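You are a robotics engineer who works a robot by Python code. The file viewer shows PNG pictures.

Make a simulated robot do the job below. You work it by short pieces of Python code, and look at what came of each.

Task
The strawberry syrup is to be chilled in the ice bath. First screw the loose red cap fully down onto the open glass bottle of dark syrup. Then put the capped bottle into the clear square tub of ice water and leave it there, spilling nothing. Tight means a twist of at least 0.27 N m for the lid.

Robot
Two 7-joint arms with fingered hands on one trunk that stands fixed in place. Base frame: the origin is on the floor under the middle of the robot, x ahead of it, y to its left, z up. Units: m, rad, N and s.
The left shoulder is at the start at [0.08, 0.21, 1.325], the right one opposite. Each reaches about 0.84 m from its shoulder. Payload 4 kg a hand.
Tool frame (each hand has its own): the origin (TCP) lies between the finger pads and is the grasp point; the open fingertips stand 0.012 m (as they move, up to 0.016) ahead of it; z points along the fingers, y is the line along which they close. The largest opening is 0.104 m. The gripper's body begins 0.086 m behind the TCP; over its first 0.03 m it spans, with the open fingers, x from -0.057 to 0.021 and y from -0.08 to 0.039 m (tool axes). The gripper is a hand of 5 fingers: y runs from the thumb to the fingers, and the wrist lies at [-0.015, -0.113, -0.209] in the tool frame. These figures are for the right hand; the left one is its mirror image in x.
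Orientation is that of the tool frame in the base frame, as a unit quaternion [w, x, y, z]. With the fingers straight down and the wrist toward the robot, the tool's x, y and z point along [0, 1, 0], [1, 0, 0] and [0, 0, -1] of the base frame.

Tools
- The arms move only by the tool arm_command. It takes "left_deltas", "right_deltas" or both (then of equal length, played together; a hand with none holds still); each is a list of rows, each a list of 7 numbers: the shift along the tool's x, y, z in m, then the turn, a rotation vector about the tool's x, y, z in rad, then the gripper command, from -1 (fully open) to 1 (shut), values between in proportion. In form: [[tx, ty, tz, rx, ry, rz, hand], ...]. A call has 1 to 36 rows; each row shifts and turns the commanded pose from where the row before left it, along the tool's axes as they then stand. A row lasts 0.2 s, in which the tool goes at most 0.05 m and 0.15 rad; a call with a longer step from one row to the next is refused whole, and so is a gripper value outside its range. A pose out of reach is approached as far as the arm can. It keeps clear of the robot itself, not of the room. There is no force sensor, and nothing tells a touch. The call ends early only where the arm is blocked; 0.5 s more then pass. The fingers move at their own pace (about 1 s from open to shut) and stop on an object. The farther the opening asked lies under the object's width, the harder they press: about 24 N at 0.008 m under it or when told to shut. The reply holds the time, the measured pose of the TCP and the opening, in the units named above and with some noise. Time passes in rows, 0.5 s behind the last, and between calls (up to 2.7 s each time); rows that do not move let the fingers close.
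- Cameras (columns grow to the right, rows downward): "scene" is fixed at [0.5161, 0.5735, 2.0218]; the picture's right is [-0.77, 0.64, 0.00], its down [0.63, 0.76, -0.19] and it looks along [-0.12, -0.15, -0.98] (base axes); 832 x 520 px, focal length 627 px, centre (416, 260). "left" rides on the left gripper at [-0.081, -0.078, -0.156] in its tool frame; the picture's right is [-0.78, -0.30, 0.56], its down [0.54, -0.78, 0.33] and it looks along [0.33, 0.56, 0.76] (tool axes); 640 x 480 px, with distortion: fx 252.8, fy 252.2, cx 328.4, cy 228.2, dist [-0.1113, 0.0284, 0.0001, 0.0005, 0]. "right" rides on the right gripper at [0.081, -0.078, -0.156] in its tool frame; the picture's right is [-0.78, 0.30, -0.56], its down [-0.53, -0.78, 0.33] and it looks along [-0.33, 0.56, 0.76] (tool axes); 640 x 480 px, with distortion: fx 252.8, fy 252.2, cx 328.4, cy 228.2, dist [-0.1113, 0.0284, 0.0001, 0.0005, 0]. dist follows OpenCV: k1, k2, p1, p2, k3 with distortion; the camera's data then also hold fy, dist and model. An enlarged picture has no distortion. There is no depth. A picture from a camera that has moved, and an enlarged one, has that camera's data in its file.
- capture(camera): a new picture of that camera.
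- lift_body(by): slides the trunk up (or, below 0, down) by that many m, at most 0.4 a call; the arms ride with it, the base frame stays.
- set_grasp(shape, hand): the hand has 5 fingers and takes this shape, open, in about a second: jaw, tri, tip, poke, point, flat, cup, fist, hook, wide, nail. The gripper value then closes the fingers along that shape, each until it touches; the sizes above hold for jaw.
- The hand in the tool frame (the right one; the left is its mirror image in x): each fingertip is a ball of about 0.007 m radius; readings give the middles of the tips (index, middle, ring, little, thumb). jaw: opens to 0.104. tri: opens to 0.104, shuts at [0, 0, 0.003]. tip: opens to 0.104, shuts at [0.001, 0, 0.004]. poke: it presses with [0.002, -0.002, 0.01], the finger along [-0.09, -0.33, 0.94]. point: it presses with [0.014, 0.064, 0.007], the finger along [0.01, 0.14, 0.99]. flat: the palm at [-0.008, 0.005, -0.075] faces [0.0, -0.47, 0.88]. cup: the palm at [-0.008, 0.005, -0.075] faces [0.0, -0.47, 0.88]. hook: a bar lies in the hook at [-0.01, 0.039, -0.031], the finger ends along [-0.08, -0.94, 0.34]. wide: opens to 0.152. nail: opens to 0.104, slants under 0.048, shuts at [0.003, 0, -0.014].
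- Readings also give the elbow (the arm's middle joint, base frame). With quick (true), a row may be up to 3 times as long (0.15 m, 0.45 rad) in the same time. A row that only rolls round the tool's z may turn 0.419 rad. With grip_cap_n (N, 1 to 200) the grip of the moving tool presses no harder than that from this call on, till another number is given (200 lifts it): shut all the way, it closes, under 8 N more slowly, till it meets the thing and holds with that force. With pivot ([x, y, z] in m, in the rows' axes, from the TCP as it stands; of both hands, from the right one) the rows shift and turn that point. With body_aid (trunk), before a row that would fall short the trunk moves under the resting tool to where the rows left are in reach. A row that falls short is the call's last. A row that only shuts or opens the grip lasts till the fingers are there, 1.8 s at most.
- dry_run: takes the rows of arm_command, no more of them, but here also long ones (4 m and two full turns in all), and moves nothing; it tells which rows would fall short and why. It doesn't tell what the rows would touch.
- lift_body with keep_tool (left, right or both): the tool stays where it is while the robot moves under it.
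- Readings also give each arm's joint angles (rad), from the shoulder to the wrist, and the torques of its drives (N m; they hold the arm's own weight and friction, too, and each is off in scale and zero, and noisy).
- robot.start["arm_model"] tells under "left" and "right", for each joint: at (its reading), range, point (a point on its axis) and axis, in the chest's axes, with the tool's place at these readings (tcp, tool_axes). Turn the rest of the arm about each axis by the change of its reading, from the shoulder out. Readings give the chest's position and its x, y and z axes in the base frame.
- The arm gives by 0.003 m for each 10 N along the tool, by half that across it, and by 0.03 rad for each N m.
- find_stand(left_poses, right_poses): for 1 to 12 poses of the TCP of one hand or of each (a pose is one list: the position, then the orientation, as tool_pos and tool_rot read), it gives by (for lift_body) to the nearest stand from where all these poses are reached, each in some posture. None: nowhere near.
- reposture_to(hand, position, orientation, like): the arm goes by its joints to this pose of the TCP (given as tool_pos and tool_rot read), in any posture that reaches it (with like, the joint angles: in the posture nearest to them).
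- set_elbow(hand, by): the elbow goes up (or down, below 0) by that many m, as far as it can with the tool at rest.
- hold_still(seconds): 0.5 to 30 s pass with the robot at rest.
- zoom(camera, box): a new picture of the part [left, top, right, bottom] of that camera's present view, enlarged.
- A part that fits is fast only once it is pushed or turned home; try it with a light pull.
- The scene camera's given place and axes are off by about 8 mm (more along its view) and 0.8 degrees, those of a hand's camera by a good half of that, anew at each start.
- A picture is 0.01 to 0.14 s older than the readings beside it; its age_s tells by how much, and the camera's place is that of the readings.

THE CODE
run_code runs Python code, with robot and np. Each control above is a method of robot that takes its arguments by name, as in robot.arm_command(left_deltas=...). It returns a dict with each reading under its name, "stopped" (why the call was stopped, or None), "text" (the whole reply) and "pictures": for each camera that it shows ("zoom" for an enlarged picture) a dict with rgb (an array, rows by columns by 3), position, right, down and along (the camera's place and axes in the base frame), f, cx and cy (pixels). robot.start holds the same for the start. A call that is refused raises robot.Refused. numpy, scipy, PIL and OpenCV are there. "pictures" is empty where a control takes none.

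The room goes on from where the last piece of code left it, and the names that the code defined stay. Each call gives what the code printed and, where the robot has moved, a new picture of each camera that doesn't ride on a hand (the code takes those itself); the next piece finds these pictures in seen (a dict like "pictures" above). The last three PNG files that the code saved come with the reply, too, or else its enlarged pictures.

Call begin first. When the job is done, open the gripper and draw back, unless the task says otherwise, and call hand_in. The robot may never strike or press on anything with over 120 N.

Request:
begin()

```text
The code runs in /workdir/runs/start0.
clock: 0.0
left_tool_pos: [0.3474, 0.48, 1.3754]
left_tool_rot: [0.0, 0.707, 0.708, -0.001]
left_grip_width: 0.1038
left_shape: jaw
left_fingertips: [[-0.007, 0.0576, 0.0028], [0.0111, 0.0593, 0.0037], [0.0287, 0.0598, 0.0002], [0.0432, 0.0576, -0.0189], [0.0008, -0.0586, 0.0016]]
left_joint angles: [1.496, 1.613, -0.482, 1.492, 1.52, -2.014, -0.007]
left_joint torques: [0.95, 9.38, 4.75, -1.07, -0.04, 1.05, -0.01]
left_elbow: [0.0966, 0.5087, 1.3213]
right_tool_pos: [0.5485, 0.0627, 1.2575]
right_tool_rot: [-0.001, 0.707, 0.708, 0.0]
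right_grip_width: 0.1037
right_shape: jaw
right_fingertips: [[0.0056, 0.0583, 0.0028], [-0.0114, 0.0588, 0.0042], [-0.0272, 0.0598, -0.0002], [-0.044, 0.057, -0.0183], [0.0004, -0.059, 0.0024]]
right_joint angles: [-0.197, 1.415, -0.733, 1.276, 0.421, -1.943, 0.86]
right_joint torques: [-0.35, 12.7, 4.46, 2.92, -0.59, 0.42, 0.05]
right_elbow: [0.3698, -0.1678, 1.2638]
trunk travel left (down, up): [-0.7, 0.14]
chest position: [0.0023, 0.003, 1.3253]
chest axes: [[1.0, 0.0004, -0.0023], [-0.0004, 1.0, -0.0018], [0.0023, 0.0018, 1.0]]
at 0 s; pictures: scene
```

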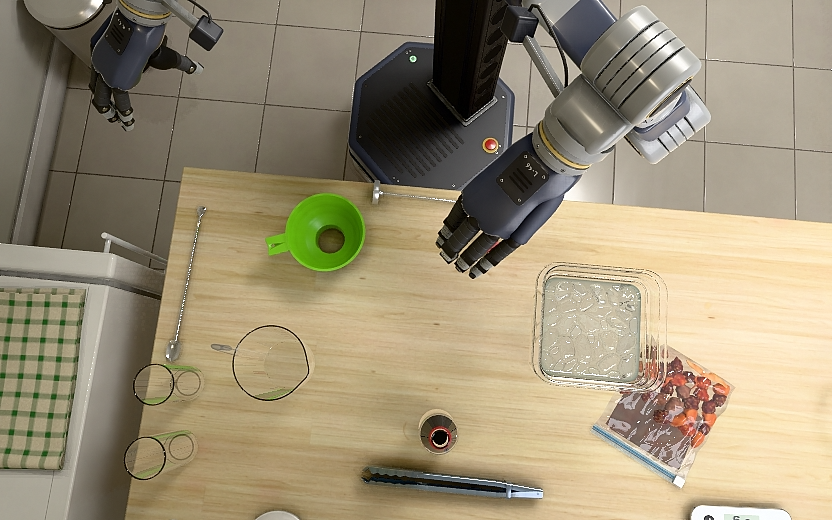

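```python
import json
from PIL import Image
print(robot.start.keys())
print(json.dumps(robot.start['arm_model'],default=str))
s=robot.start['pictures']['scene']
print({k:v for k,v in s.items() if k!='rgb'})
for c in ['left','right']:
    r=robot.capture(camera=c)
    p=r['pictures'][c]
    print({k:v for k,v in p.items() if k!='rgb'})
    Image.fromarray(p['rgb']).save(c+'.png')
r=robot.zoom(camera='scene',box=[380,160,680,500])
Image.fromarray(r['pictures']['zoom']['rgb']).save('z.png')
```

```text
dict_keys(['stopped', 'text', 'clock', 'left_tool_pos', 'left_tool_rot', 'left_grip_width', 'left_shape', 'left_fingertips', 'left_joint angles', 'left_joint torques', 'left_elbow', 'right_tool_pos', 'right_tool_rot', 'right_grip_width', 'right_shape', 'right_fingertips', 'right_joint angles', 'right_joint torques', 'right_elbow', 'trunk travel left (down, up)', 'chest position', 'chest axes', 'pictures', 'arm_model'])
{"left": {"at": [1.49592, 1.61234, -0.48119, 1.49243, 1.51966, -2.01324, -0.00733], "range": [[-1.8675, 1.8675], [-1.15192, 2.16421], [-2.56563, 2.56563], [0.03491, 2.56563], [-2.86234, 2.86234], [-2.00713, 2.00713], [-3.00197, 3.00197]], "point": [[0.0767, 0.2075, 0.0707], [0.0769, 0.2076, 0.0007], [0.0836, 0.2973, 0.0046], [0.0902, 0.508, -0.004], [0.1337, 0.4885, 0.0817], [0.2277, 0.4896, 0.2627], [0.27, 0.4897, 0.2069]], "axis": [[-0.0023, -0.0018, 1.0], [0.9972, -0.0748, 0.0022], [-0.0747, -0.9963, -0.0435], [0.8865, -0.0464, -0.4604], [-0.4611, -0.0054, -0.8873], [0.0067, -1.0, 0.0026], [-0.6044, -0.002, 0.7967]], "slides": [false, false, false, false, false, false, false], "tcp": [0.3419, 0.4751, 0.0538], "tool_axes": [[-0.0009, 1.0, 0.0019], [1.0, 0.0009, 0.0033], [0.0033, 0.0019, -1.0]]}, "right": {"at": [-0.19635, 1.41459, -0.73356, 1.27531, 0.4201,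 -1.9422, 0.86045], "range": [[-1.8675, 1.8675], [-1.15192, 2.16421], [-2.56563, 2.56563], [0.03491, 2.56563], [-2.86234, 2.86234], [-2.00713, 2.00713], [-3.00197, 3.00197]], "point": [[0.0767, -0.2125, 0.0699], [0.0769, -0.2124, -0.0001], [0.1641, -0.195, -0.0139], [0.368, -0.168, -0.0607], [0.3747, -0.1001, 0.0098], [0.4286, 0.0437, 0.1441], [0.4709, 0.0439, 0.0883]], "axis": [[0.0023, 0.0018, -1.0], [0.1951, -0.9808, -0.0013], [0.9692, 0.193, -0.1529], [0.2455, -0.7093, 0.6607], [0.264, 0.7048, 0.6585], [0.6046, -0.6529, 0.4564], [0.6045, 0.003, -0.7966]], "slides": [false, false, false, false, false, false, false], "tcp": [0.5427, 0.0594, -0.0647], "tool_axes": [[-0.0011, 1.0, 0.0029], [1.0, 0.0011, 0.0034], [0.0034, 0.0029, -1.0]]}}
{'position': array([0.5161, 0.5735, 2.0218]), 'right': array([-0.7699,  0.6381,  0.    ]), 'down': array([ 0.6261,  0.7554, -0.1931]), 'along': array([-0.1232, -0.1487, -0.9812]), 'f': 627.4, 'cx': 416.0, 'cy': 260.0, 'age_s': 0.049}
{'position': array([0.2707, 0.4002, 1.5312]), 'right': array([-0.2939, -0.7775, -0.556 ]), 'down': array([-0.7776,  0.5327, -0.3339]), 'along': array([ 0.5558,  0.3342, -0.7612]), 'f': 252.8, 'cx': 328.4, 'cy': 228.2, 'fy': 252.2, 'dist': array([-1.113e-01,  2.840e-02,  1.000e-04,  5.000e-04,  0.000e+00]), 'model': 'radial', 'age_s': 0.038}
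{'position': array([0.4712, 0.1455, 1.412 ]), 'right': array([ 0.2972, -0.7755,  0.557 ]), 'down': array([-0.7765, -0.5359, -0.3317]), 'along': array([ 0.5556, -0.3339, -0.7614]), 'f': 252.8, 'cx': 328.4, 'cy': 228.2, 'fy': 252.2, 'dist': array([-1.113e-01,  2.840e-02,  1.000e-04,  5.000e-04,  0.000e+00]), 'model': 'radial', 'age_s': 0.049}
at 0 s; pictures: left.png, right.png, z.png
```

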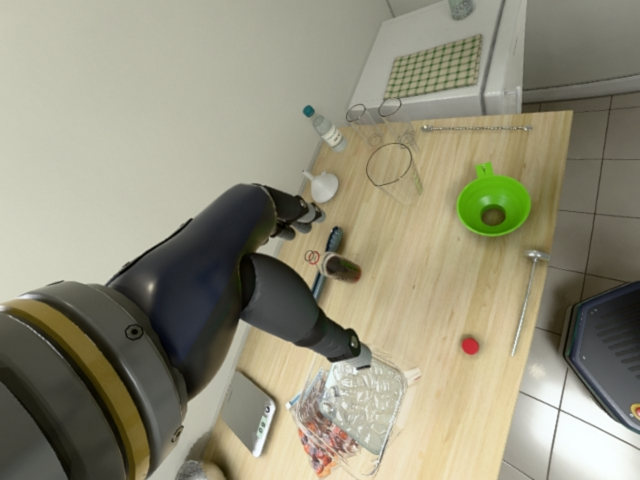

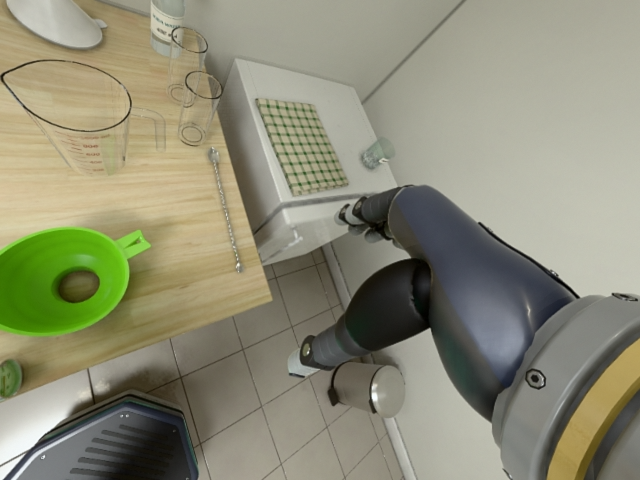

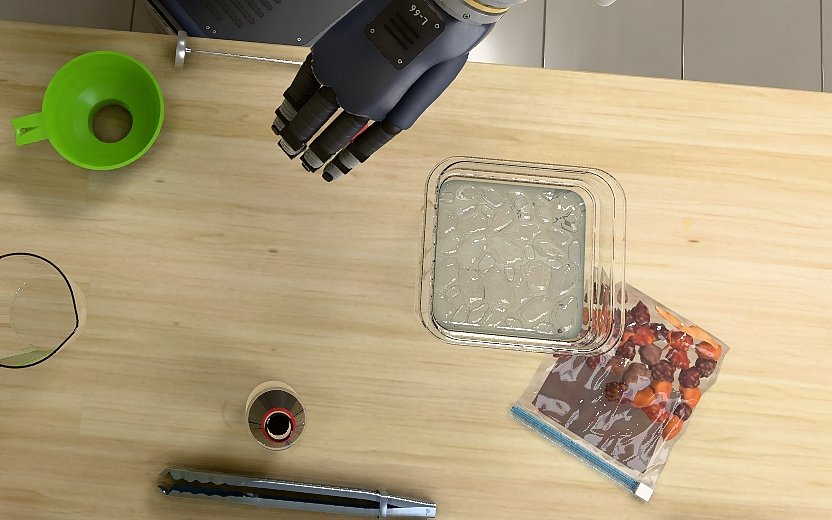

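```python
import cv2
from scipy.spatial.transform import Rotation as Rot
np.set_printoptions(precision=4,suppress=True,linewidth=160)
def ray(p,u,v):
    if 'dist' in p and p.get('dist') is not None and np.any(np.array(p['dist'])!=0):
        K=np.array([[p['f'],0,p['cx']],[0,p.get('fy',p['f']),p['cy']],[0,0,1.]])
        x,y=cv2.undistortPointsIter(np.array([[[u,v]]],float),K,np.array(p['dist'],float),None,None,(3,100,1e-9))[0,0]
    else:
        x=(u-p['cx'])/p['f']; y=(v-p['cy'])/p.get('fy',p['f'])
    d=np.array(p['along'])+x*np.array(p['right'])+y*np.array(p['down'])
    return np.array(p['position'],float),d/np.linalg.norm(d)
def onz(p,u,v,z):
    o,d=ray(p,u,v); return o+d*(z-o[2])/d[2]
def tri(*obs):
    A=np.zeros((3,3));b=np.zeros(3);rs=[]
    for p,u,v in obs:
        o,d=ray(p,u,v);M=np.eye(3)-np.outer(d,d);A+=M;b+=M@o;rs.append((o,M))
    X=np.linalg.solve(A,b)
    return X,[float(np.linalg.norm(M@(X-o))) for o,M in rs]
def proj(p,X):
    X=np.atleast_2d(X)-p['position']
    x=X@p['right']/(X@p['along']);y=X@p['down']/(X@p['along'])
    if 'dist' in p and p.get('dist') is not None:
        k1,k2,p1,p2,k3=p['dist'];r2=x*x+y*y;s=1+k1*r2+k2*r2*r2+k3*r2**3
        x,y=x*s+2*p1*x*y+p2*(r2+2*x*x),y*s+p1*(r2+2*y*y)+2*p2*x*y
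    return np.squeeze(np.stack([p['cx']+p['f']*x,p['cy']+p.get('fy',p['f'])*y],-1))
def cap(c,name=None):
    p=robot.capture(camera=c)['pictures'][c]
    if name: Image.fromarray(p['rgb']).save(name)
    return p
def zoom(c,box,name=None):
    p=robot.zoom(camera=c,box=[int(b) for b in box])['pictures']['zoom']
    if name: Image.fromarray(p['rgb']).save(name)
    return p
def q2R(q): return Rot.from_quat([q[1],q[2],q[3],q[0]]).as_matrix()
def R2q(R):
    q=Rot.from_matrix(R).as_quat(); return [float(q[3]),float(q[0]),float(q[1]),float(q[2])]
S0=cap('scene');L0=cap('left');R0=cap('right')
print('funnel hole',tri((S0,330,240),(L0,492,215),(R0,78,285)))
print('spoon end',tri((S0,203,210),(L0,528,128),(R0,239,269)))
print('table corner',tri((S0,184,167),(L0,573,111),(R0,272,300)))
print('bottle mouth',tri((S0,440,437),(L0,311,257)))
zL1=zoom('left',[280,215,400,305],'a.png')
zL2=zoom('left',[430,315,510,375],'b.png')
zS=zoom('scene',[390,400,490,462],'c.png')
```

```text
funnel hole (array([0.4812, 0.2784, 0.9253]), [0.007749656676677381, 0.005835404848914846, 0.005062071835351619])
spoon end (array([0.6232, 0.0841, 0.9215]), [0.007588531022987699, 0.005478288723953844, 0.00793561652896405])
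table corner (array([ 0.6007, -0.0053,  0.9176]), [0.005665082686773738, 0.0043272933144688, 0.006767895408264767])
bottle mouth (array([0.5386, 0.65  , 1.1106]), [0.0021750898091182783, 0.0021750898091183655])
at 0 s; pictures: a.png, b.png, c.png
```

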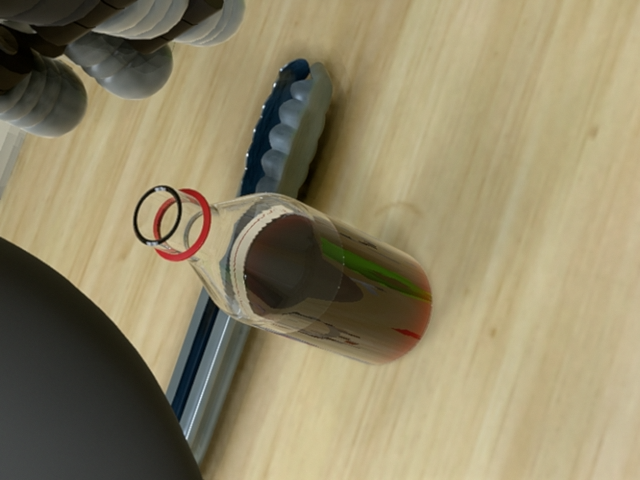

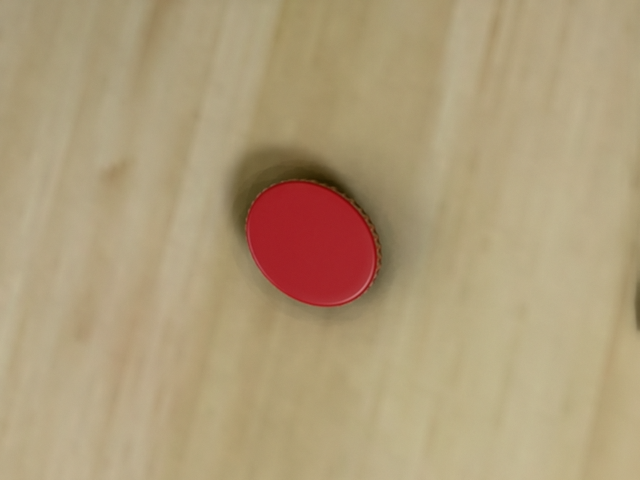

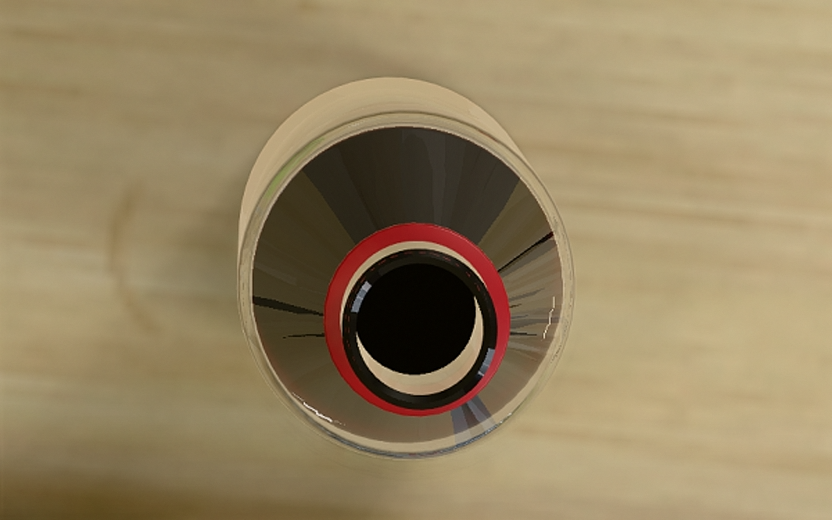

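```python
zt=0.92
print('mouth',tri((zS,420,329),(zL1,158,215)))
print('ring',tri((zS,417,319),(zL1,182,225)))
M=tri((zS,420,329),(zL1,158,215))[0]
print('mouth dia',np.linalg.norm(onz(zS,343,329,M[2])-onz(zS,497,329,M[2])))
print('ring dia',np.linalg.norm(onz(zS,324,319,M[2]-.02)-onz(zS,510,319,M[2]-.02)))
print('body dia',np.linalg.norm(onz(zS,238,290,1.04)-onz(zS,576,290,1.04)))
print('base',onz(zS,389,228,zt),np.linalg.norm(onz(zS,238,228,zt)-onz(zS,540,228,zt)))
print('cap',onz(zL2,312,243,0.938))
for a in [(247,225),(377,262),(300,181),(325,305),(262,192),(362,294)]: print(onz(zL2,*a,0.938))
for n,(u,v,z) in dict(edge1=(184,167,zt),edge2=(830,222,zt),side=(126,518,zt),therm1=(376,193,zt),therm2=(455,201,zt),funnel_top=(325,232,1.0),funnel_l=(286,232,1.0),funnel_h=(268,245,1.0),jug=(270,362,1.05),jugbase=(285,360,zt),tongs1=(362,475,zt),tongs2=(543,493,zt),tub1=(535,263,1.03),tub2=(668,270,1.03),tub3=(665,395,1.03),tub4=(532,385,1.03)).items(): print(n,onz(S0,u,v,z))
print('therm tip',onz(L0,513,354,zt))
print('funnel rim centre',tri((S0,325,232),(L0,493,205),(R0,52,279)))
print('funnel handle',tri((S0,268,245),(L0,484,163),(R0,145,237)))
print('jug spout',tri((L0,377,186),(R0,1,76)))
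zoom('left',[280,330,440,480],'a.png'); zoom('scene',[500,240,720,410],'b.png')
```

```text
mouth (array([0.5405, 0.6517, 1.1142]), [0.0030950110722457293, 0.0030950110722459926])
ring (array([0.5403, 0.6516, 1.0978]), [0.0030948885424512663, 0.0030948885424511106])
mouth dia 0.025832928297446368
ring dia 0.03189976885120038
body dia 0.06142156878787561
base [0.5354 0.6521 0.92  ] 0.06172404218562109
cap [0.2685 0.4648 0.938 ]
[0.2777 0.4776 0.938 ]
[0.2594 0.4527 0.938 ]
[0.2829 0.4591 0.938 ]
[0.2544 0.4702 0.938 ]
[0.2837 0.4695 0.938 ]
[0.2539 0.4604 0.938 ]
edge1 [ 0.5955 -0.0009  0.92  ]
edge2 [-0.2444  0.831   0.92  ]
side [1.0253 0.4353 0.92  ]
therm1 [0.3544 0.2637 0.92  ]
therm2 [0.253  0.3675 0.92  ]
funnel_top [0.4746 0.2846 1.    ]
funnel_l [0.5249 0.2429 1.    ]
funnel_h [0.5616 0.2415 1.    ]
jug [0.6675 0.4061 1.05  ]
jugbase [0.6656 0.3976 0.92  ]
tongs1 [0.6819 0.6316 0.92  ]
tongs2 [0.4674 0.8466 0.92  ]
tub1 [0.2472 0.5492 1.03  ]
tub2 [0.0904 0.6941 1.03  ]
tub3 [0.231  0.8325 1.03  ]
tub4 [0.3791 0.69   1.03  ]
therm tip [0.2278 0.4034 0.92  ]
funnel rim centre (array([0.4761, 0.2818, 0.9971]), [0.0024760704108774843, 0.0020235334906976423, 0.0011831354204865016])
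funnel handle (array([0.57  , 0.2352, 0.9915]), [0.008727379234230651, 0.0032133227228887864, 0.007181707148489073])
jug spout (array([0.647 , 0.4564, 1.0469]), [0.0006558031505504438, 0.0006558031505504276])
at 0 s; pictures: a.png, b.png
```

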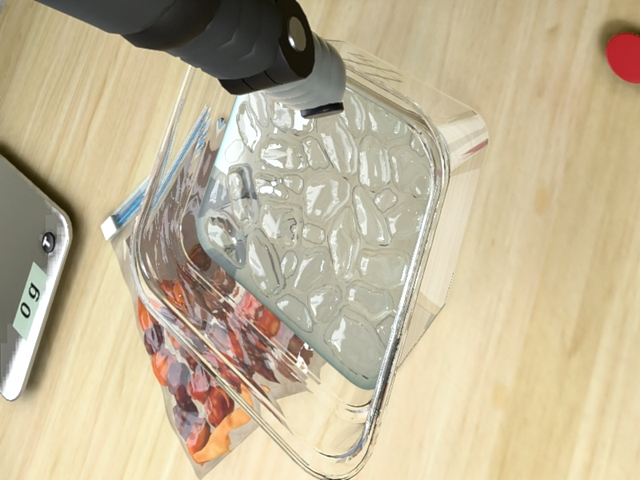

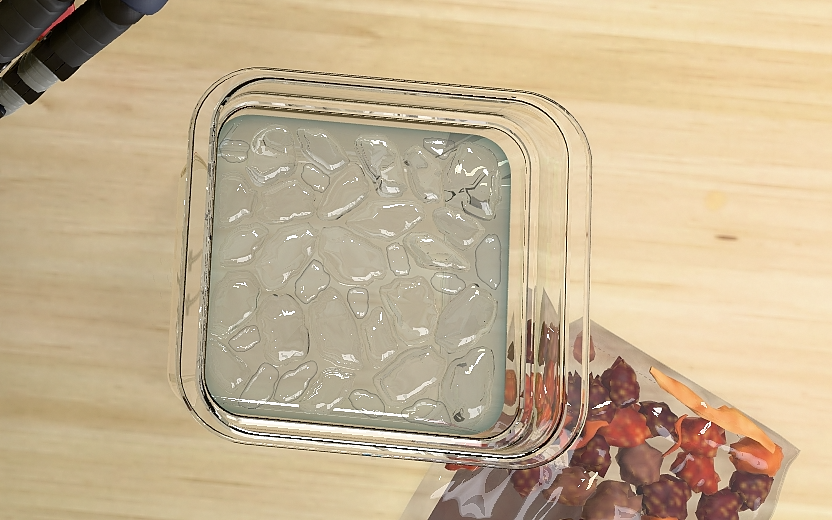

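```python
from scipy.optimize import least_squares
AM=robot.start['arm_model']
ST={'r':robot.start}
def upd(r):
    ST['r']=r
    if r.get('stopped'): print('STOPPED:',r['stopped'])
    return r
def pose(h): return np.array(ST['r'][h+'_tool_pos']),q2R(ST['r'][h+'_tool_rot'])
def fk(h,q,cz=None):
    m=AM[h];R=np.eye(3);t=np.zeros(3);pts=[];axs=[]
    for i in range(7):
        p=np.array(m['point'][i]);a=np.array(m['axis'][i]);a=a/np.linalg.norm(a)
        pts.append(R@p+t);axs.append(R@a)
        Ri=Rot.from_rotvec(a*(q[i]-m['at'][i])).as_matrix()
        t=t+R@(p-Ri@p);R=R@Ri
    C=np.array(ST['r']['chest position'],float).copy();CA=np.array(ST['r']['chest axes']).T
    if cz is not None:C[2]=cz
    return C+CA@(R@np.array(m['tcp'])+t),CA@R@np.array(m['tool_axes']).T,[C+CA@p for p in pts],[CA@a for a in axs]
def ik(h,P,R,q0,cz=None,w=0.002):
    lo,hi=np.array(AM[h]['range']).T
    q0=np.clip(q0,lo+1e-3,hi-1e-3)
    def f(q):
        p,Rr,_,_=fk(h,q,cz)
        return np.r_[p-P,0.2*Rot.from_matrix(R.T@Rr).as_rotvec(),w*(q-q0)]
    s=least_squares(f,q0,bounds=(lo,hi),max_nfev=60)
    return s.x,np.linalg.norm(s.fun[:6]),np.min(np.minimum(s.x-lo,hi-s.x))
def Rdown(a):  # fingers down, tool y at heading a (deg)
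    a=np.radians(a);y=np.array([np.cos(a),np.sin(a),0]);z=np.array([0,0,-1.]);return np.c_[np.cross(y,z),y,z]
def Rside(h,a,pitch=0): # approach heading a, index finger up, pitch down
    a=np.radians(a);b=np.radians(pitch);z=np.array([np.cos(a)*np.cos(b),np.sin(a)*np.cos(b),-np.sin(b)]);y=np.array([-np.sin(a),np.cos(a),0])*(1 if h=='left' else -1)
    return np.c_[np.cross(y,z),y,z]
qL=np.array(robot.start['left_joint angles']);qR=np.array(robot.start['right_joint angles'])
print(fk('left',qL)[:2],fk('right',qR)[:2])
for P in [(0.37,0.41),(0.40,0.45)]:
  for cz in [1.325,1.25]:
    print('P',P,'cz',cz)
    for a in [70,85,100,115]:
        q,e,m=ik('right',np.array([*P,1.01]),Rside('right',a),qR,cz);print(' R',a,q.round(2),round(e,4),round(m,2),fk('right',q,cz)[2][3].round(2))
    for sgn in [1,-1]:
      q=qL
      for a in np.arange(0,181,30)*sgn:
        q,e,m=ik('left',np.array([*P,1.11]),Rdown(a),q,cz);print(' L',a,q.round(2),round(e,4),round(m,2),fk('left',q,cz)[2][3].round(2))
```

```text
(array([0.344 , 0.4783, 1.3774]), array([[-0.0016,  1.    , -0.0005],
       [ 1.    ,  0.0016,  0.0001],
       [ 0.0001, -0.0005, -1.    ]])) (array([0.5443, 0.0628, 1.2595]), array([[-0.0031,  1.    ,  0.0007],
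       [ 1.    ,  0.0031,  0.0014],
       [ 0.0014,  0.0007, -1.    ]]))
P (0.37, 0.41) cz 1.325
 R 70 [-1.42  0.63  0.25  0.84 -1.56 -0.61  3.  ] 0.0454 0.0 [ 0.1  -0.05  1.07]
 R 85 [-1.17  0.62 -0.1   0.63  0.99  0.5   0.71] 0.0001 0.6 [ 0.14 -0.06  1.07]
 R 100 [-0.85  0.66 -0.59  0.64  0.69  0.35  1.27] 0.0001 0.61 [ 0.2  -0.09  1.08]
 R 115 [-1.1   0.76  0.59  0.46  1.73 -0.66 -0.7 ] 0.0002 0.42 [ 0.16 -0.03  1.1 ]
 L 0 [ 1.68  0.82 -1.01  2.05  1.03 -1.65 -0.08] 0.0 0.18 [0.04 0.42 1.11]
 L 30 [ 1.57  0.77 -1.05  2.18  0.61 -1.79  0.47] 0.0 0.22 [0.06 0.41 1.1 ]
 L 60 [ 1.44  0.97 -1.23  2.16  0.46 -2.01  1.18] 0.0001 0.0 [0.09 0.45 1.15]
 L 90 [ 1.3   1.5  -1.55  2.01  0.98 -2.01  2.14] 0.0001 0.0 [0.14 0.5  1.3 ]
 L 120 [ 1.15  1.7  -1.7   1.78  1.38 -2.01  2.66] 0.0 0.0 [0.18 0.49 1.36]
 L 150 [ 1.03  1.9  -1.95  1.54  1.84 -1.86  3.  ] 0.0001 0.0 [0.21 0.46 1.43]
 L 180 [ 0.79  2.14 -2.57  1.33  2.52 -1.63  3.  ] 0.0122 0.0 [0.24 0.39 1.5 ]
 L 0 [ 1.68  0.82 -1.01  2.05  1.03 -1.65 -0.08] 0.0 0.18 [0.04 0.42 1.11]
 L -30 [ 1.62  0.89 -0.94  1.83  1.35 -1.71 -0.6 ] 0.0 0.25 [0.05 0.44 1.13]
 L -60 [ 1.49  1.   -0.92  1.59  1.56 -1.88 -1.06] 0.0 0.13 [0.08 0.46 1.15]
 L -90 [ 1.38  1.16 -1.04  1.38  1.73 -2.01 -1.5 ] 0.0 0.0 [0.11 0.48 1.2 ]
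 L -120 [ 1.29  1.44 -1.4   1.25  1.97 -2.01 -1.99] 0.0 0.0 [0.14 0.5  1.28]
 L -150 [ 1.16  1.64 -1.7   1.24  2.06 -2.01 -2.49] 0.0 0.0 [0.18 0.49 1.35]
 L -180 [ 1.08  1.74 -1.81  1.34  1.94 -2.01 -2.9 ] 0.0 0.0 [0.2  0.48 1.38]
P (0.37, 0.41) cz 1.25
 R 70 [-1.41  0.66  0.18  0.92 -1.55 -0.67  3.  ] 0.0198 0.0 [ 0.1  -0.04  1.  ]
 R 85 [-1.3   0.58  0.17  0.99 -1.53 -0.31  3.  ] 0.0096 0.0 [ 0.12 -0.07  0.99]
 R 100 [-0.96  0.59 -0.21  0.95  0.68  0.06  1.01] 0.0001 0.91 [ 0.17 -0.09  0.99]
 R 115 [-1.04  0.68  0.21  0.81  1.62 -0.48 -0.2 ] 0.0002 0.77 [ 0.16 -0.06  1.  ]
 L 0 [ 1.56  1.05 -0.81  2.01  1.21 -1.78  0.07] 0.0 0.23 [0.07 0.46 1.09]
 L 30 [ 1.47  1.07 -0.86  2.15  0.88 -1.94  0.63] 0.0 0.07 [0.09 0.47 1.1 ]
 L 60 [ 1.44  1.41 -1.15  2.13  0.94 -2.01  1.41] 0.0 0.0 [0.1  0.51 1.19]
 L 90 [ 1.31  1.77 -1.42  1.97  1.27 -2.01  2.12] 0.0 0.0 [0.13 0.5  1.31]
 L 120 [ 1.17  1.96 -1.64  1.75  1.62 -2.01  2.59] 0.0 0.0 [0.17 0.47 1.36]
 L 150 [ 1.07  2.03 -1.82  1.51  1.93 -2.01  2.94] 0.0 0.0 [0.19 0.45 1.39]
 L 180 [ 0.87  2.16 -2.35  1.21  2.44 -1.91  3.  ] 0.0214 0.0 [0.22 0.4  1.43]
 L 0 [ 1.56  1.05 -0.81  2.01  1.21 -1.78  0.07] 0.0 0.23 [0.07 0.46 1.09]
 L -30 [ 1.51  1.07 -0.75  1.8   1.47 -1.84 -0.46] 0.0 0.17 [0.08 0.47 1.09]
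 L -60 [ 1.39  1.14 -0.74  1.56  1.66 -2.   -0.92] 0.0 0.01 [0.11 0.48 1.11]
 L -90 [ 1.38  1.39 -1.06  1.35  1.97 -2.01 -1.41] 0.0 0.0 [0.12 0.5  1.19]
 L -120 [ 1.3   1.7  -1.49  1.22  2.25 -2.01 -1.99] 0.0001 0.0 [0.14 0.5  1.29]
 L -150 [ 1.13  1.94 -1.86  1.21  2.36 -2.01 -2.57] 0.0001 0.0 [0.18 0.47 1.36]
 L -180 [ 1.04  2.03 -1.94  1.32  2.21 -2.01 -3.  ] 0.0001 0.0 [0.2  0.45 1.39]
P (0.4, 0.45) cz 1.325
 R 70 [-1.33  0.79  0.22  0.63 -1.56 -0.55  3.  ] 0.0573 0.0 [ 0.12 -0.01  1.1 ]
 R 85 [-1.23  0.74  0.2   0.67 -1.56 -0.24  3.  ] 0.0461 0.0 [ 0.14 -0.03  1.09]
 R 100 [-1.02  0.94 -0.63  0.11  0.57  0.54  1.58] 0.0004 0.07 [ 0.21 -0.02  1.14]
 R 115 [-0.94  1.   -0.94  0.03  0.26  0.62  2.12] 0.0135 0.0 [ 0.24 -0.02  1.15]
 L 0 [ 1.6   0.89 -0.96  1.85  1.04 -1.58 -0.15] 0.0 0.27 [0.06 0.44 1.13]
 L 30 [ 1.52  0.83 -0.99  2.    0.63 -1.7   0.4 ] 0.0 0.31 [0.07 0.43 1.12]
 L 60 [ 1.32  0.85 -1.01  1.99  0.3  -1.96  0.92] 0.0 0.05 [0.12 0.43 1.12]
 L 90 [ 1.3   1.39 -1.45  1.84  0.81 -2.01  1.9 ] 0.0001 0.0 [0.14 0.5  1.27]
 L 120 [ 1.15  1.64 -1.66  1.6   1.25 -2.01  2.47] 0.0 0.0 [0.18 0.49 1.35]
 L 150 [ 1.04  1.74 -1.81  1.34  1.62 -2.01  2.86] 0.0 0.0 [0.21 0.48 1.38]
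 L 180 [ 0.8   2.02 -2.5   1.11  2.4  -1.74  3.  ] 0.0001 0.0 [0.25 0.41 1.47]
 L 0 [ 1.6   0.89 -0.96  1.85  1.04 -1.58 -0.15] 0.0 0.27 [0.06 0.44 1.13]
 L -30 [ 1.53  0.97 -0.89  1.62  1.35 -1.68 -0.7 ] 0.0 0.33 [0.07 0.45 1.15]
 L -60 [ 1.4   1.08 -0.88  1.35  1.54 -1.87 -1.19] 0.0 0.14 [0.11 0.47 1.17]
 L -90 [ 1.29  1.25 -1.05  1.12  1.71 -2.01 -1.66] 0.0 0.0 [0.14 0.49 1.22]
 L -120 [ 1.19  1.53 -1.52  0.97  2.02 -2.01 -2.19] 0.0001 0.0 [0.17 0.5  1.31]
 L -150 [ 1.05  1.71 -1.86  0.97  2.11 -2.01 -2.7 ] 0.0 0.0 [0.21 0.48 1.37]
 L -180 [ 1.03  1.74 -1.85  1.17  1.88 -2.01 -3.  ] 0.0115 0.0 [0.22 0.47 1.38]
P (0.4, 0.45) cz 1.25
 R 70 [-1.34  0.82  0.17  0.7  -1.56 -0.61  3.  ] 0.0316 0.0 [ 0.12 -0.01  1.03]
 R 85 [-1.24  0.76  0.17  0.77 -1.55 -0.27  3.  ] 0.0202 0.0 [ 0.14 -0.03  1.02]
 R 100 [-0.9   0.82 -0.47  0.62  0.72  0.2   1.2 ] 0.0001 0.58 [ 0.21 -0.05  1.03]
 R 115 [-1.05  0.94  0.49  0.4   1.62 -0.57 -0.52] 0.0002 0.36 [ 0.19 -0.    1.06]
 L 0 [ 1.51  1.1  -0.81  1.82  1.19 -1.71 -0.04] 0.0 0.3 [0.08 0.47 1.1 ]
 L 30 [ 1.44  1.1  -0.86  1.97  0.85 -1.83  0.52] 0.0 0.17 [0.1  0.47 1.1 ]
 L 60 [ 1.37  1.27 -1.05  1.96  0.73 -2.01  1.16] 0.0 0.0 [0.12 0.49 1.15]
 L 90 [ 1.3   1.67 -1.39  1.81  1.1  -2.01  1.92] 0.0 0.0 [0.14 0.5  1.28]
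 L 120 [ 1.15  1.89 -1.64  1.58  1.48 -2.01  2.42] 0.0 0.0 [0.18 0.48 1.35]
 L 150 [ 1.02  2.   -1.89  1.31  1.85 -2.01  2.77] 0.0 0.0 [0.2  0.45 1.38]
 L 180 [ 0.86  2.12 -2.33  1.08  2.36 -1.93  3.  ] 0.0001 0.0 [0.23 0.41 1.42]
 L 0 [ 1.51  1.1  -0.81  1.82  1.19 -1.71 -0.04] 0.0 0.3 [0.08 0.47 1.1 ]
 L -30 [ 1.45  1.13 -0.75  1.59  1.45 -1.8  -0.58] 0.0 0.21 [0.1  0.48 1.11]
 L -60 [ 1.33  1.22 -0.75  1.33  1.61 -1.98 -1.06] 0.0 0.03 [0.13 0.48 1.13]
 L -90 [ 1.31  1.48 -1.14  1.09  1.97 -2.01 -1.58] 0.0 0.0 [0.14 0.5  1.21]
 L -120 [ 1.17  1.81 -1.74  0.95  2.35 -2.01 -2.23] 0.0001 0.0 [0.17 0.49 1.32]
 L -150 [ 0.97  2.   -2.19  0.94  2.48 -2.01 -2.83] 0.0001 0.0 [0.22 0.44 1.39]
 L -180 [ 1.03  1.98 -1.92  1.21  2.09 -2.01 -3.  ] 0.0233 0.0 [0.2  0.45 1.37]
at 0 s; pictures: none, as the robot has not moved
```

```python
CMD={h:[np.array(robot.start[h+'_tool_pos']),Rdown(0),-1.0] for h in ['left','right']}
def g_of(w): return float(np.clip(1-2*w/0.104,-1,1))
def rows_to(c,P,R,g,step=0.03,astep=0.12,n=None):
    p0,R0_,g0=c
    rv=Rot.from_matrix(R0_.T@R).as_rotvec()
    if n is None: n=int(max(1,np.ceil(np.linalg.norm(P-p0)/step),np.ceil(np.linalg.norm(rv)/astep)))
    rows=[];Rc=R0_.copy()
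    for i in range(n):
        rows.append([*(Rc.T@((P-p0)/n)),*(rv/n),g]);Rc=Rc@Rot.from_rotvec(rv/n).as_matrix()
    return [[float(x) for x in r] for r in rows]
def report(h):
    p,R=pose(h);c=CMD[h]
    print(h,'pos',p,'err mm',((p-c[0])*1000).round(1),'rot err',Rot.from_matrix(R@c[1].T).as_rotvec().round(3),'w',ST['r'][h+'_grip_width'],'q',np.round(ST['r'][h+'_joint angles'],2),'tq',ST['r'][h+'_joint torques'])
def go(h,P=None,R=None,g=None,step=0.03,astep=0.12,n=None,quiet=False,dry=False,**kw):
    c=CMD[h];P=c[0].copy() if P is None else np.array(P,float);R=c[1] if R is None else R;g=c[2] if g is None else g
    rows=rows_to(c,P,R,g,step,astep,n)
    if dry:
        print(robot.dry_run(**{h+'_deltas':rows[:36]})['text']);return
    for i in range(0,len(rows),36):
        r=upd(robot.arm_command(**{h+'_deltas':rows[i:i+36]},**kw))
        if r.get('stopped'):
            print(r['text']);CMD[h]=[*pose(h),g];report(h);raise RuntimeError('stopped')
    CMD[h]=[P,R,g]
    if not quiet: report(h)
    return r
def shot(h,name=None):
    r=robot.capture(camera=h);p=r['pictures'][h]
    if name: Image.fromarray(p['rgb']).save(name)
    return p
r=go('left',[0.33,0.55,1.30],Rdown(0))
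print(r['text'])
L1=shot('left','a.png')
r=robot.capture(camera='left');print(r.keys(),r['text'])
```

```text
left pos [0.3302 0.5502 1.3023] err mm [0.2 0.2 2.3] rot err [-0.001  0.001  0.001] w 0.1038 q [ 1.67  1.46 -0.65  1.46  1.51 -1.85 -0.27] tq [0.93, 9.73, 5.45, -0.16, 0.16, 1.04, 0.0]
clock: 1.9
left_tool_pos: [0.3302, 0.5502, 1.3023]
left_tool_rot: [0.0, 0.707, 0.708, -0.001]
left_grip_width: 0.1038
left_shape: jaw
left_fingertips: [[-0.007, 0.0576, 0.0028], [0.0111, 0.0593, 0.0037], [0.0287, 0.0598, 0.0002], [0.0432, 0.0576, -0.0189], [0.0008, -0.0586, 0.0016]]
left_joint angles: [1.672, 1.459, -0.646, 1.457, 1.508, -1.848, -0.272]
left_joint torques: [0.93, 9.73, 5.45, -0.16, 0.16, 1.04, 0.0]
left_elbow: [0.0394, 0.5054, 1.2776]
right_tool_pos: [0.5483, 0.0625, 1.2575]
right_tool_rot: [0.0, 0.707, 0.708, -0.001]
right_grip_width: 0.1037
right_shape: jaw
right_fingertips: [[0.0056, 0.0583, 0.0028], [-0.0114, 0.0588, 0.0042], [-0.0272, 0.0598, -0.0002], [-0.044, 0.057, -0.0183], [0.0004, -0.059, 0.0024]]
right_joint angles: [-0.195, 1.414, -0.735, 1.274, 0.421, -1.943, 0.859]
right_joint torques: [-0.08, 12.66, 4.51, 2.83, -0.57, 0.42, 0.06]
right_elbow: [0.3698, -0.1678, 1.2638]
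left joints allow a turn about the tool's z of: [1.047, -1.396]
trunk travel left (down, up): [-0.7, 0.14]
chest position: [0.0027, 0.0028, 1.3259]
chest axes: [[1.0, 0.0, -0.0021], [0.0, 1.0, -0.002], [0.0021, 0.002, 1.0]]
dict_keys(['stopped', 'text', 'taken', 'pictures']) taken
at 2 s; pictures: scene, a.png
```

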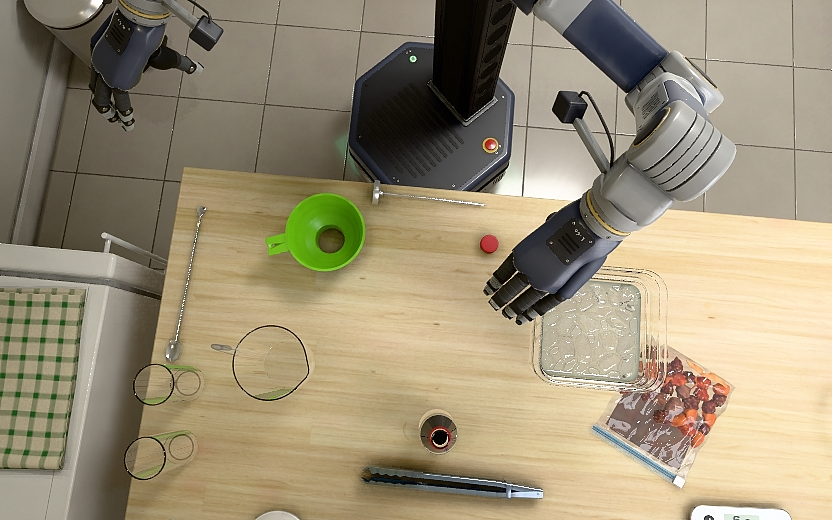

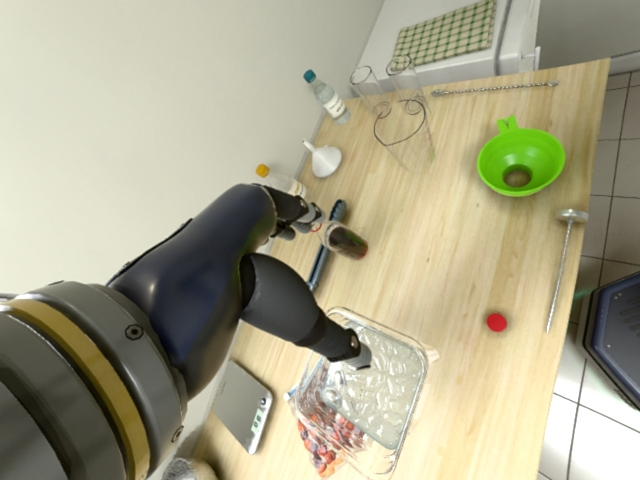

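```python
def zoom_at(c,X,half=40,name=None):
    p=cap(c);u,v=proj(p,np.array(X,float));W,H=p['rgb'].shape[1],p['rgb'].shape[0]
    hw=half*W/H
    u=np.clip(u,hw,W-hw);v=np.clip(v,half,H-half)
    z=zoom(c,[round(u-hw),round(v-half),round(u+hw),round(v+half)],name)
    if c!='scene': z['tool']=pose(c)
    return z
def mosaic(ps,name,cols=2):
    ims=[p['rgb'] if isinstance(p,dict) else p for p in ps]
    H=max(i.shape[0] for i in ims);W=max(i.shape[1] for i in ims)
    rows=(len(ims)+cols-1)//cols;out=np.zeros((rows*H,cols*W,3),np.uint8)
    for k,i in enumerate(ims): out[k//cols*H:k//cols*H+i.shape[0],k%cols*W:k%cols*W+i.shape[1]]=i
    Image.fromarray(out).save(name)
CAP=np.array([0.2685,0.4648,0.938]);MOUTH=np.array([0.5405,0.6517,1.114])
V={}
V['S']=(zoom_at('scene',CAP,30),zoom_at('scene',MOUTH,30),cap('scene'))
V['1']=(zoom_at('left',CAP),zoom_at('left',MOUTH),cap('left'))
go('left',[0.40,0.62,1.25],Rdown(45))
V['2']=(zoom_at('left',CAP),zoom_at('left',MOUTH),cap('left'))
go('left',[0.42,0.72,1.25],Rdown(-20))
V['3']=(zoom_at('left',CAP),zoom_at('left',MOUTH),cap('left'))
mosaic([V['2'][2],V['3'][2]],'a.png')
mosaic([V[k][1] for k in '123'],'b.png')
mosaic([V[k][0] for k in 'S123'],'c.png')
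```

```text
left pos [0.3997 0.6174 1.2511] err mm [-0.3 -2.6  1.1] rot err [-0.002  0.005 -0.   ] w 0.1038 q [ 1.54  1.45 -0.89  1.42  0.99 -1.64  0.42] tq [1.5, 10.06, 6.03, 0.8, -0.35, 0.99, -0.08]
left pos [0.4168 0.7066 1.2522] err mm [ -3.2 -13.4   2.2] rot err [-0.003  0.     0.129] w 0.1038 q [ 1.22  1.75 -0.72  0.15  1.38 -1.66 -1.22] tq [1.03, 13.75, 3.65, 2.83, 0.72, 0.25, 0.0]
at 7 s; pictures: scene, a.png, b.png, c.png
```

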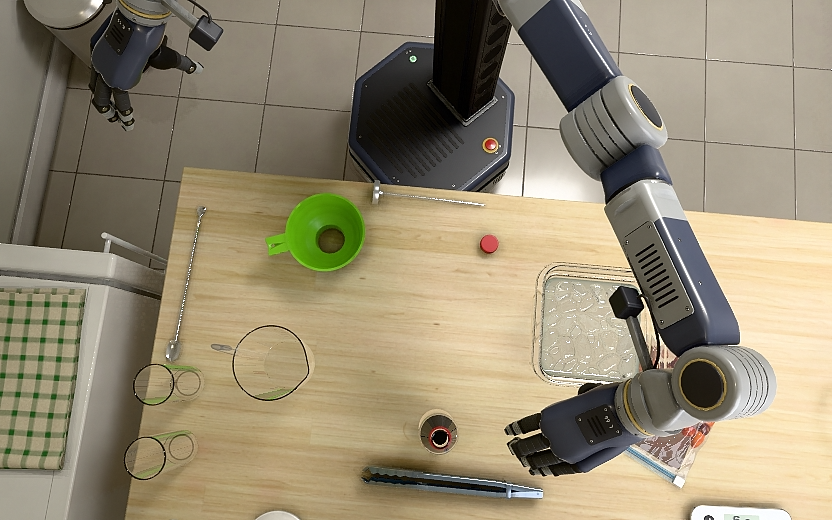

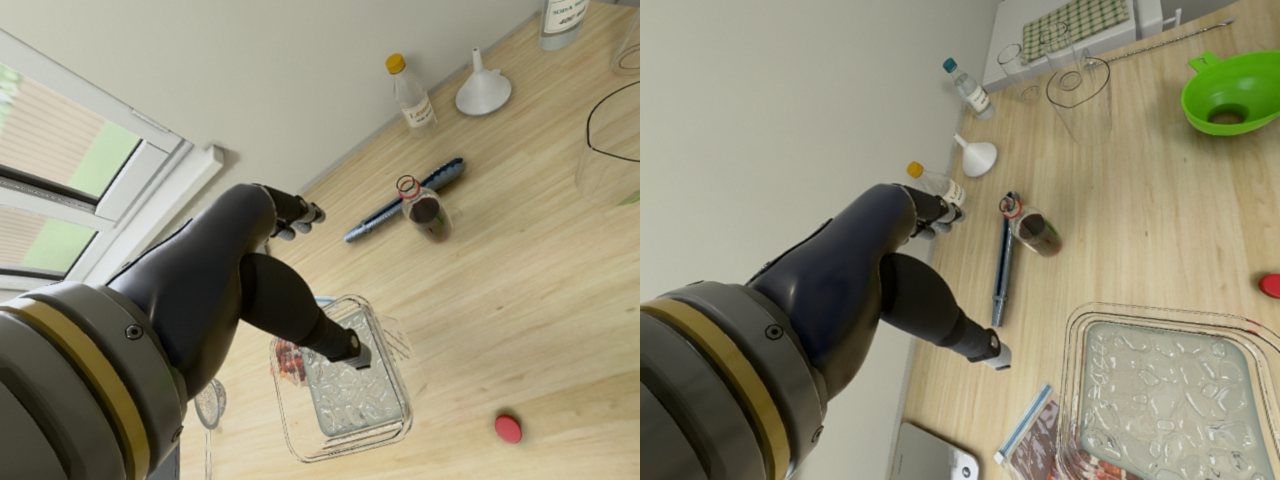

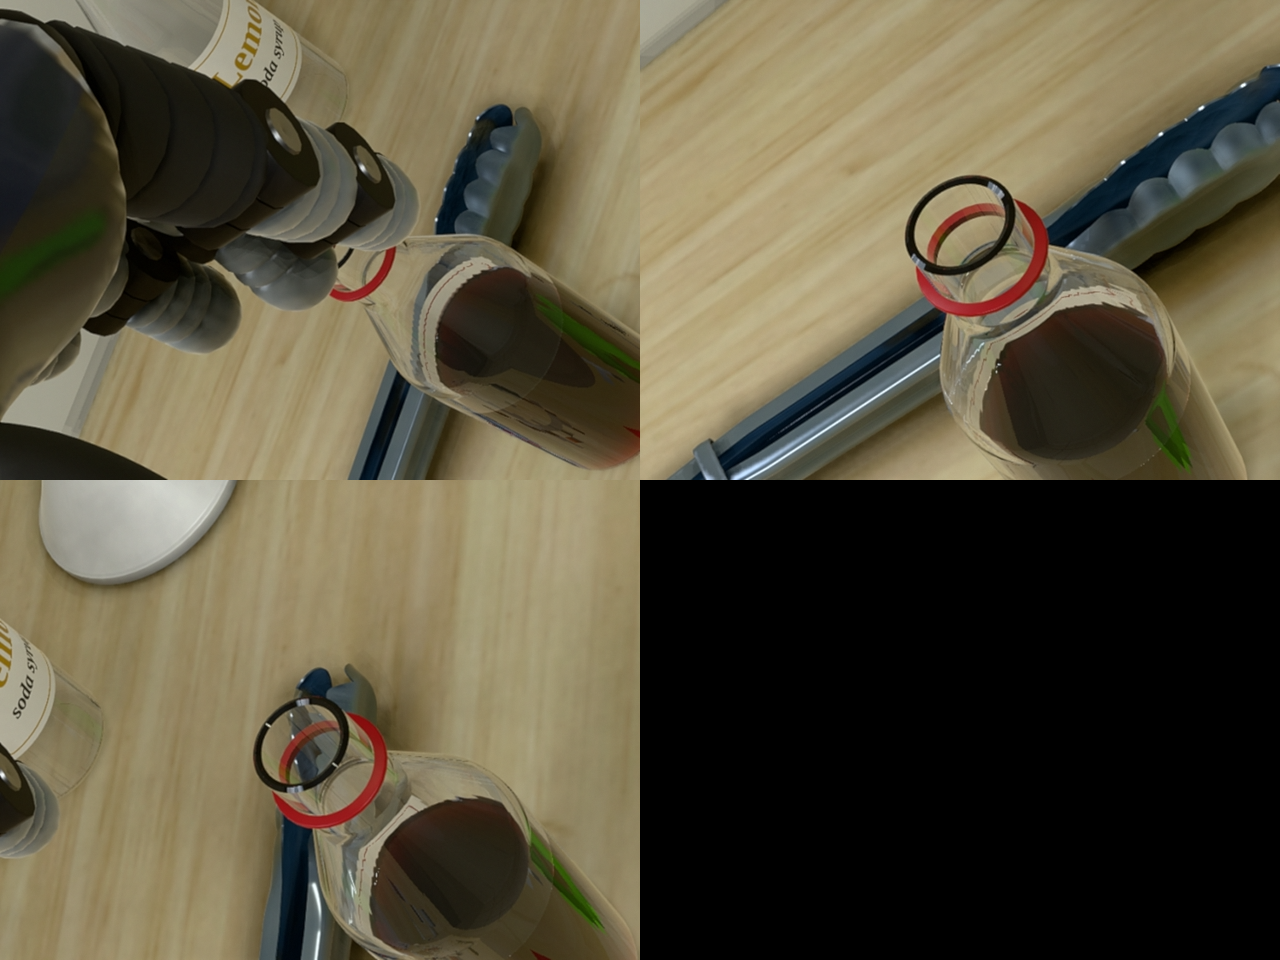

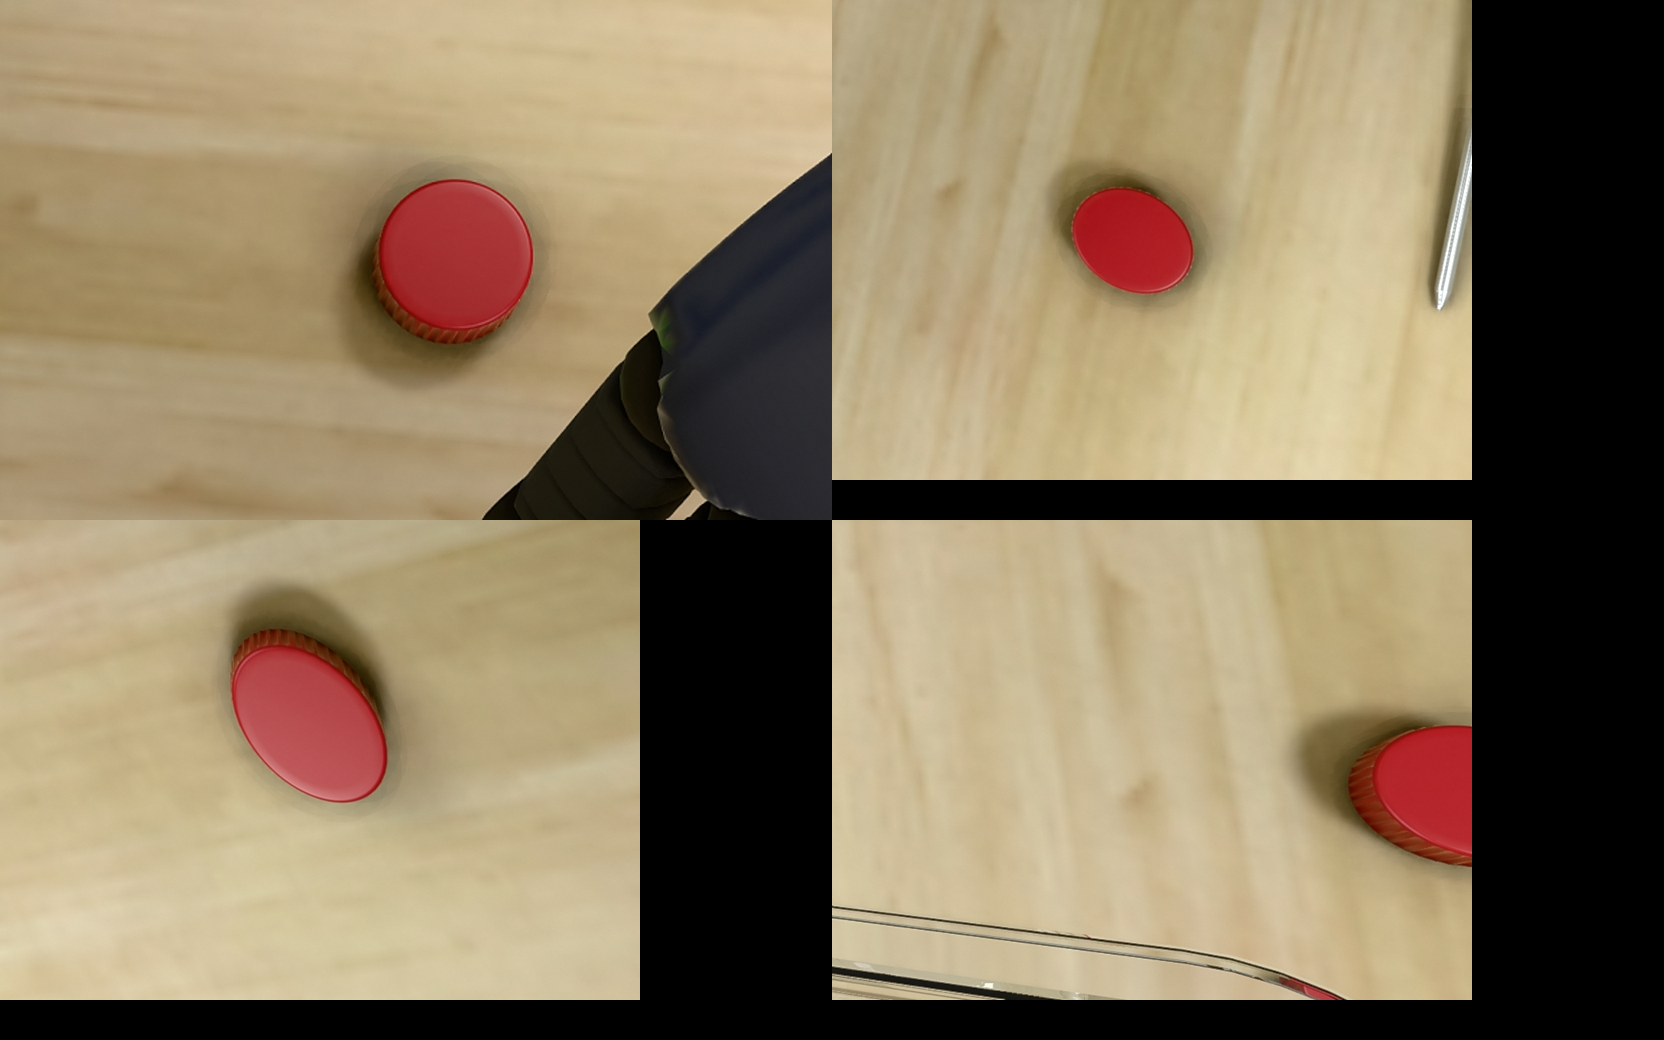

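```python
print(ST['r']['text'][:900]); print(ST['r'].keys())
print('mouth',tri((V['2'][1],320.5,225),(V['3'][1],301.5,264),(zL1,158,215)))
print('cap',tri((V['2'][0],310,203.5),(V['1'][0],300.5,241),(zL2,312,243)))
print('cap w scene',tri((V['2'][0],310,203.5),(V['S'][0],456,255)))
print({k:v for k,v in V['3'][1].items() if k!='rgb'})
print({k:v for k,v in V['3'][2].items() if k!='rgb'})
```

```text
clock: 7.1
left_tool_pos: [0.4168, 0.7066, 1.2522]
left_tool_rot: [0.001, 0.78, 0.625, -0.001]
left_grip_width: 0.1038
left_shape: jaw
left_fingertips: [[-0.007, 0.0576, 0.0028], [0.0111, 0.0593, 0.0037], [0.0287, 0.0598, 0.0002], [0.0432, 0.0576, -0.0189], [0.0008, -0.0586, 0.0016]]
left_joint angles: [1.22, 1.747, -0.724, 0.148, 1.377, -1.662, -1.215]
left_joint torques: [1.03, 13.75, 3.65, 2.83, 0.72, 0.25, 0.0]
left_elbow: [0.1721, 0.4931, 1.363]
left hand out of reach, approached as far as the arm can: row 10 (row 10: joint 4 at its end (1 is at the shoulder); short by 0.01 m and 0.105 rad)
right_tool_pos: [0.5484, 0.0626, 1.2576]
right_tool_rot: [0.0, 0.707, 0.708, -0.001]
right_grip_width: 0.1037
right_shape: jaw
right_fingertips: [[0.0056, 0.0583, 0.0028], [-0.0114, 0.0588, 0.0042], [-0.0272, 0.0598, -0.0002], [-0.044, 0.057, -0.0183], [0.0004, -0.059, 0.0024]]
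right_joint angles
dict_keys(['stopped', 'text', 'clock', 'left_tool_pos', 'left_tool_rot', 'left_grip_width', 'left_shape', 'left_fingertips', 'left_joint angles', 'left_joint torques', 'left_elbow', 'left hand out of reach, approached as far as the arm can', 'right_tool_pos', 'right_tool_rot', 'right_grip_width', 'right_shape', 'right_fingertips', 'right_joint angles', 'right_joint torques', 'right_elbow', "left joints allow a turn about the tool's z of", 'trunk travel left (down, up)', 'chest position', 'chest axes', 'pictures'])
mouth (array([0.552 , 0.6581, 1.099 ]), [0.0005699790119178566, 0.0008631941181104305, 0.0002975863763531501])
cap (array([0.2682, 0.4676, 0.9091]), [0.0006769473433218412, 0.000488740170358006, 0.0003829151628395938])
cap w scene (array([0.1708, 0.4349, 0.5524]), [0.0027466503857141306, 0.0027466503857140256])
{'position': array([0.3234, 0.6454, 1.4069]), 'right': array([-0.4589, -0.6932, -0.5558]), 'down': array([-0.6425,  0.6909, -0.3314]), 'along': array([ 0.6137,  0.205 , -0.7624]), 'f': 1480.0, 'cx': 73.3, 'cy': 403.8, 'age_s': 0.054, 'tool': (array([0.4168, 0.7066, 1.2522]), array([[ 0.218 ,  0.976 , -0.0003],
       [ 0.9759, -0.218 , -0.0028],
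       [-0.0028,  0.0003, -1.    ]]))}
{'position': array([0.3234, 0.6454, 1.4069]), 'right': array([-0.4589, -0.6932, -0.5558]), 'down': array([-0.6425,  0.6909, -0.3314]), 'along': array([ 0.6137,  0.205 , -0.7624]), 'f': 252.8, 'cx': 328.4, 'cy': 228.2, 'fy': 252.2, 'dist': array([-0.1113,  0.0284,  0.0001,  0.0005,  0.    ]), 'model': 'radial', 'age_s': 0.054}
at 7 s; pictures: none, as the robot has not moved
```

```python
def sync(h):
    p,R=pose(h);CMD[h][0]=p;CMD[h][1]=R
def go(h,P=None,R=None,g=None,step=0.03,astep=0.12,n=None,quiet=False,dry=False,**kw):
    c=CMD[h];P=c[0].copy() if P is None else np.array(P,float);R=c[1] if R is None else R;g=c[2] if g is None else g
    rows=rows_to(c,P,R,g,step,astep,n)
    if dry:
        print(robot.dry_run(**{h+'_deltas':rows[:36]})['text']);return
    for i in range(0,len(rows),36):
        r=upd(robot.arm_command(**{h+'_deltas':rows[i:i+36]},**kw))
        short=[k for k in r if 'reach' in k or 'short' in k or 'block' in k]
        if r.get('stopped') or short:
            print([(k,r[k]) for k in short]);CMD[h]=[*pose(h),g];report(h);raise RuntimeError('stopped')
    CMD[h]=[P,R,g]
    if not quiet: report(h)
    return r
sync('left')
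CAP=np.array([0.2682,0.4676,0.915]);MOUTH=np.array([0.548,0.656,1.104])
go('left',[0.42,0.66,1.22],Rdown(20))
V['4']=(None,zoom_at('left',MOUTH),cap('left'))
go('left',[0.49,0.58,1.22],Rdown(75))
V['5']=(None,zoom_at('left',MOUTH),cap('left'))
go('left',[0.33,0.46,1.20],Rdown(50))
V['6']=(zoom_at('left',CAP),zoom_at('left',MOUTH),cap('left'))
go('left',[0.30,0.50,1.20],Rdown(-70))
V['7']=(zoom_at('left',CAP),None,cap('left'))
mosaic([V[k][2] for k in '4567'],'a.png')
mosaic([V[k][1] for k in '456'],'b.png')
mosaic([V[k][0] for k in '67'],'c.png')
```

```text
left pos [0.42   0.6608 1.2177] err mm [ 0.   0.8 -2.3] rot err [ 0.004  0.002 -0.001] w 0.1038 q [ 1.49  1.42 -0.85  1.1   1.2  -1.48 -0.22] tq [0.25, 12.2, 5.98, 1.43, 0.14, 1.12, -0.12]
left pos [0.4904 0.5803 1.2195] err mm [ 0.4  0.3 -0.5] rot err [0.002 0.002 0.001] w 0.1038 q [ 1.18  1.48 -1.04  1.27  0.67 -1.8   1.09] tq [1.08, 10.98, 5.72, 0.89, -0.62, 0.63, -0.08]
left pos [0.329  0.4608 1.1987] err mm [-1.   0.8 -1.3] rot err [ 0.004 -0.001  0.005] w 0.1038 q [ 1.75  1.36 -1.04  2.15  1.04 -1.84  0.99] tq [0.19, 7.5, 5.76, -1.54, -0.57, 0.46, -0.08]
left pos [0.2997 0.5001 1.199 ] err mm [-0.3  0.1 -1. ] rot err [0.    0.    0.001] w 0.1038 q [ 1.69  1.42 -1.04  1.31  1.98 -2.02 -1.39] tq [0.88, 9.35, 5.92, 0.21, 0.55, 0.1, 0.0]
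at 17 s; pictures: scene, a.png, b.png, c.png
```

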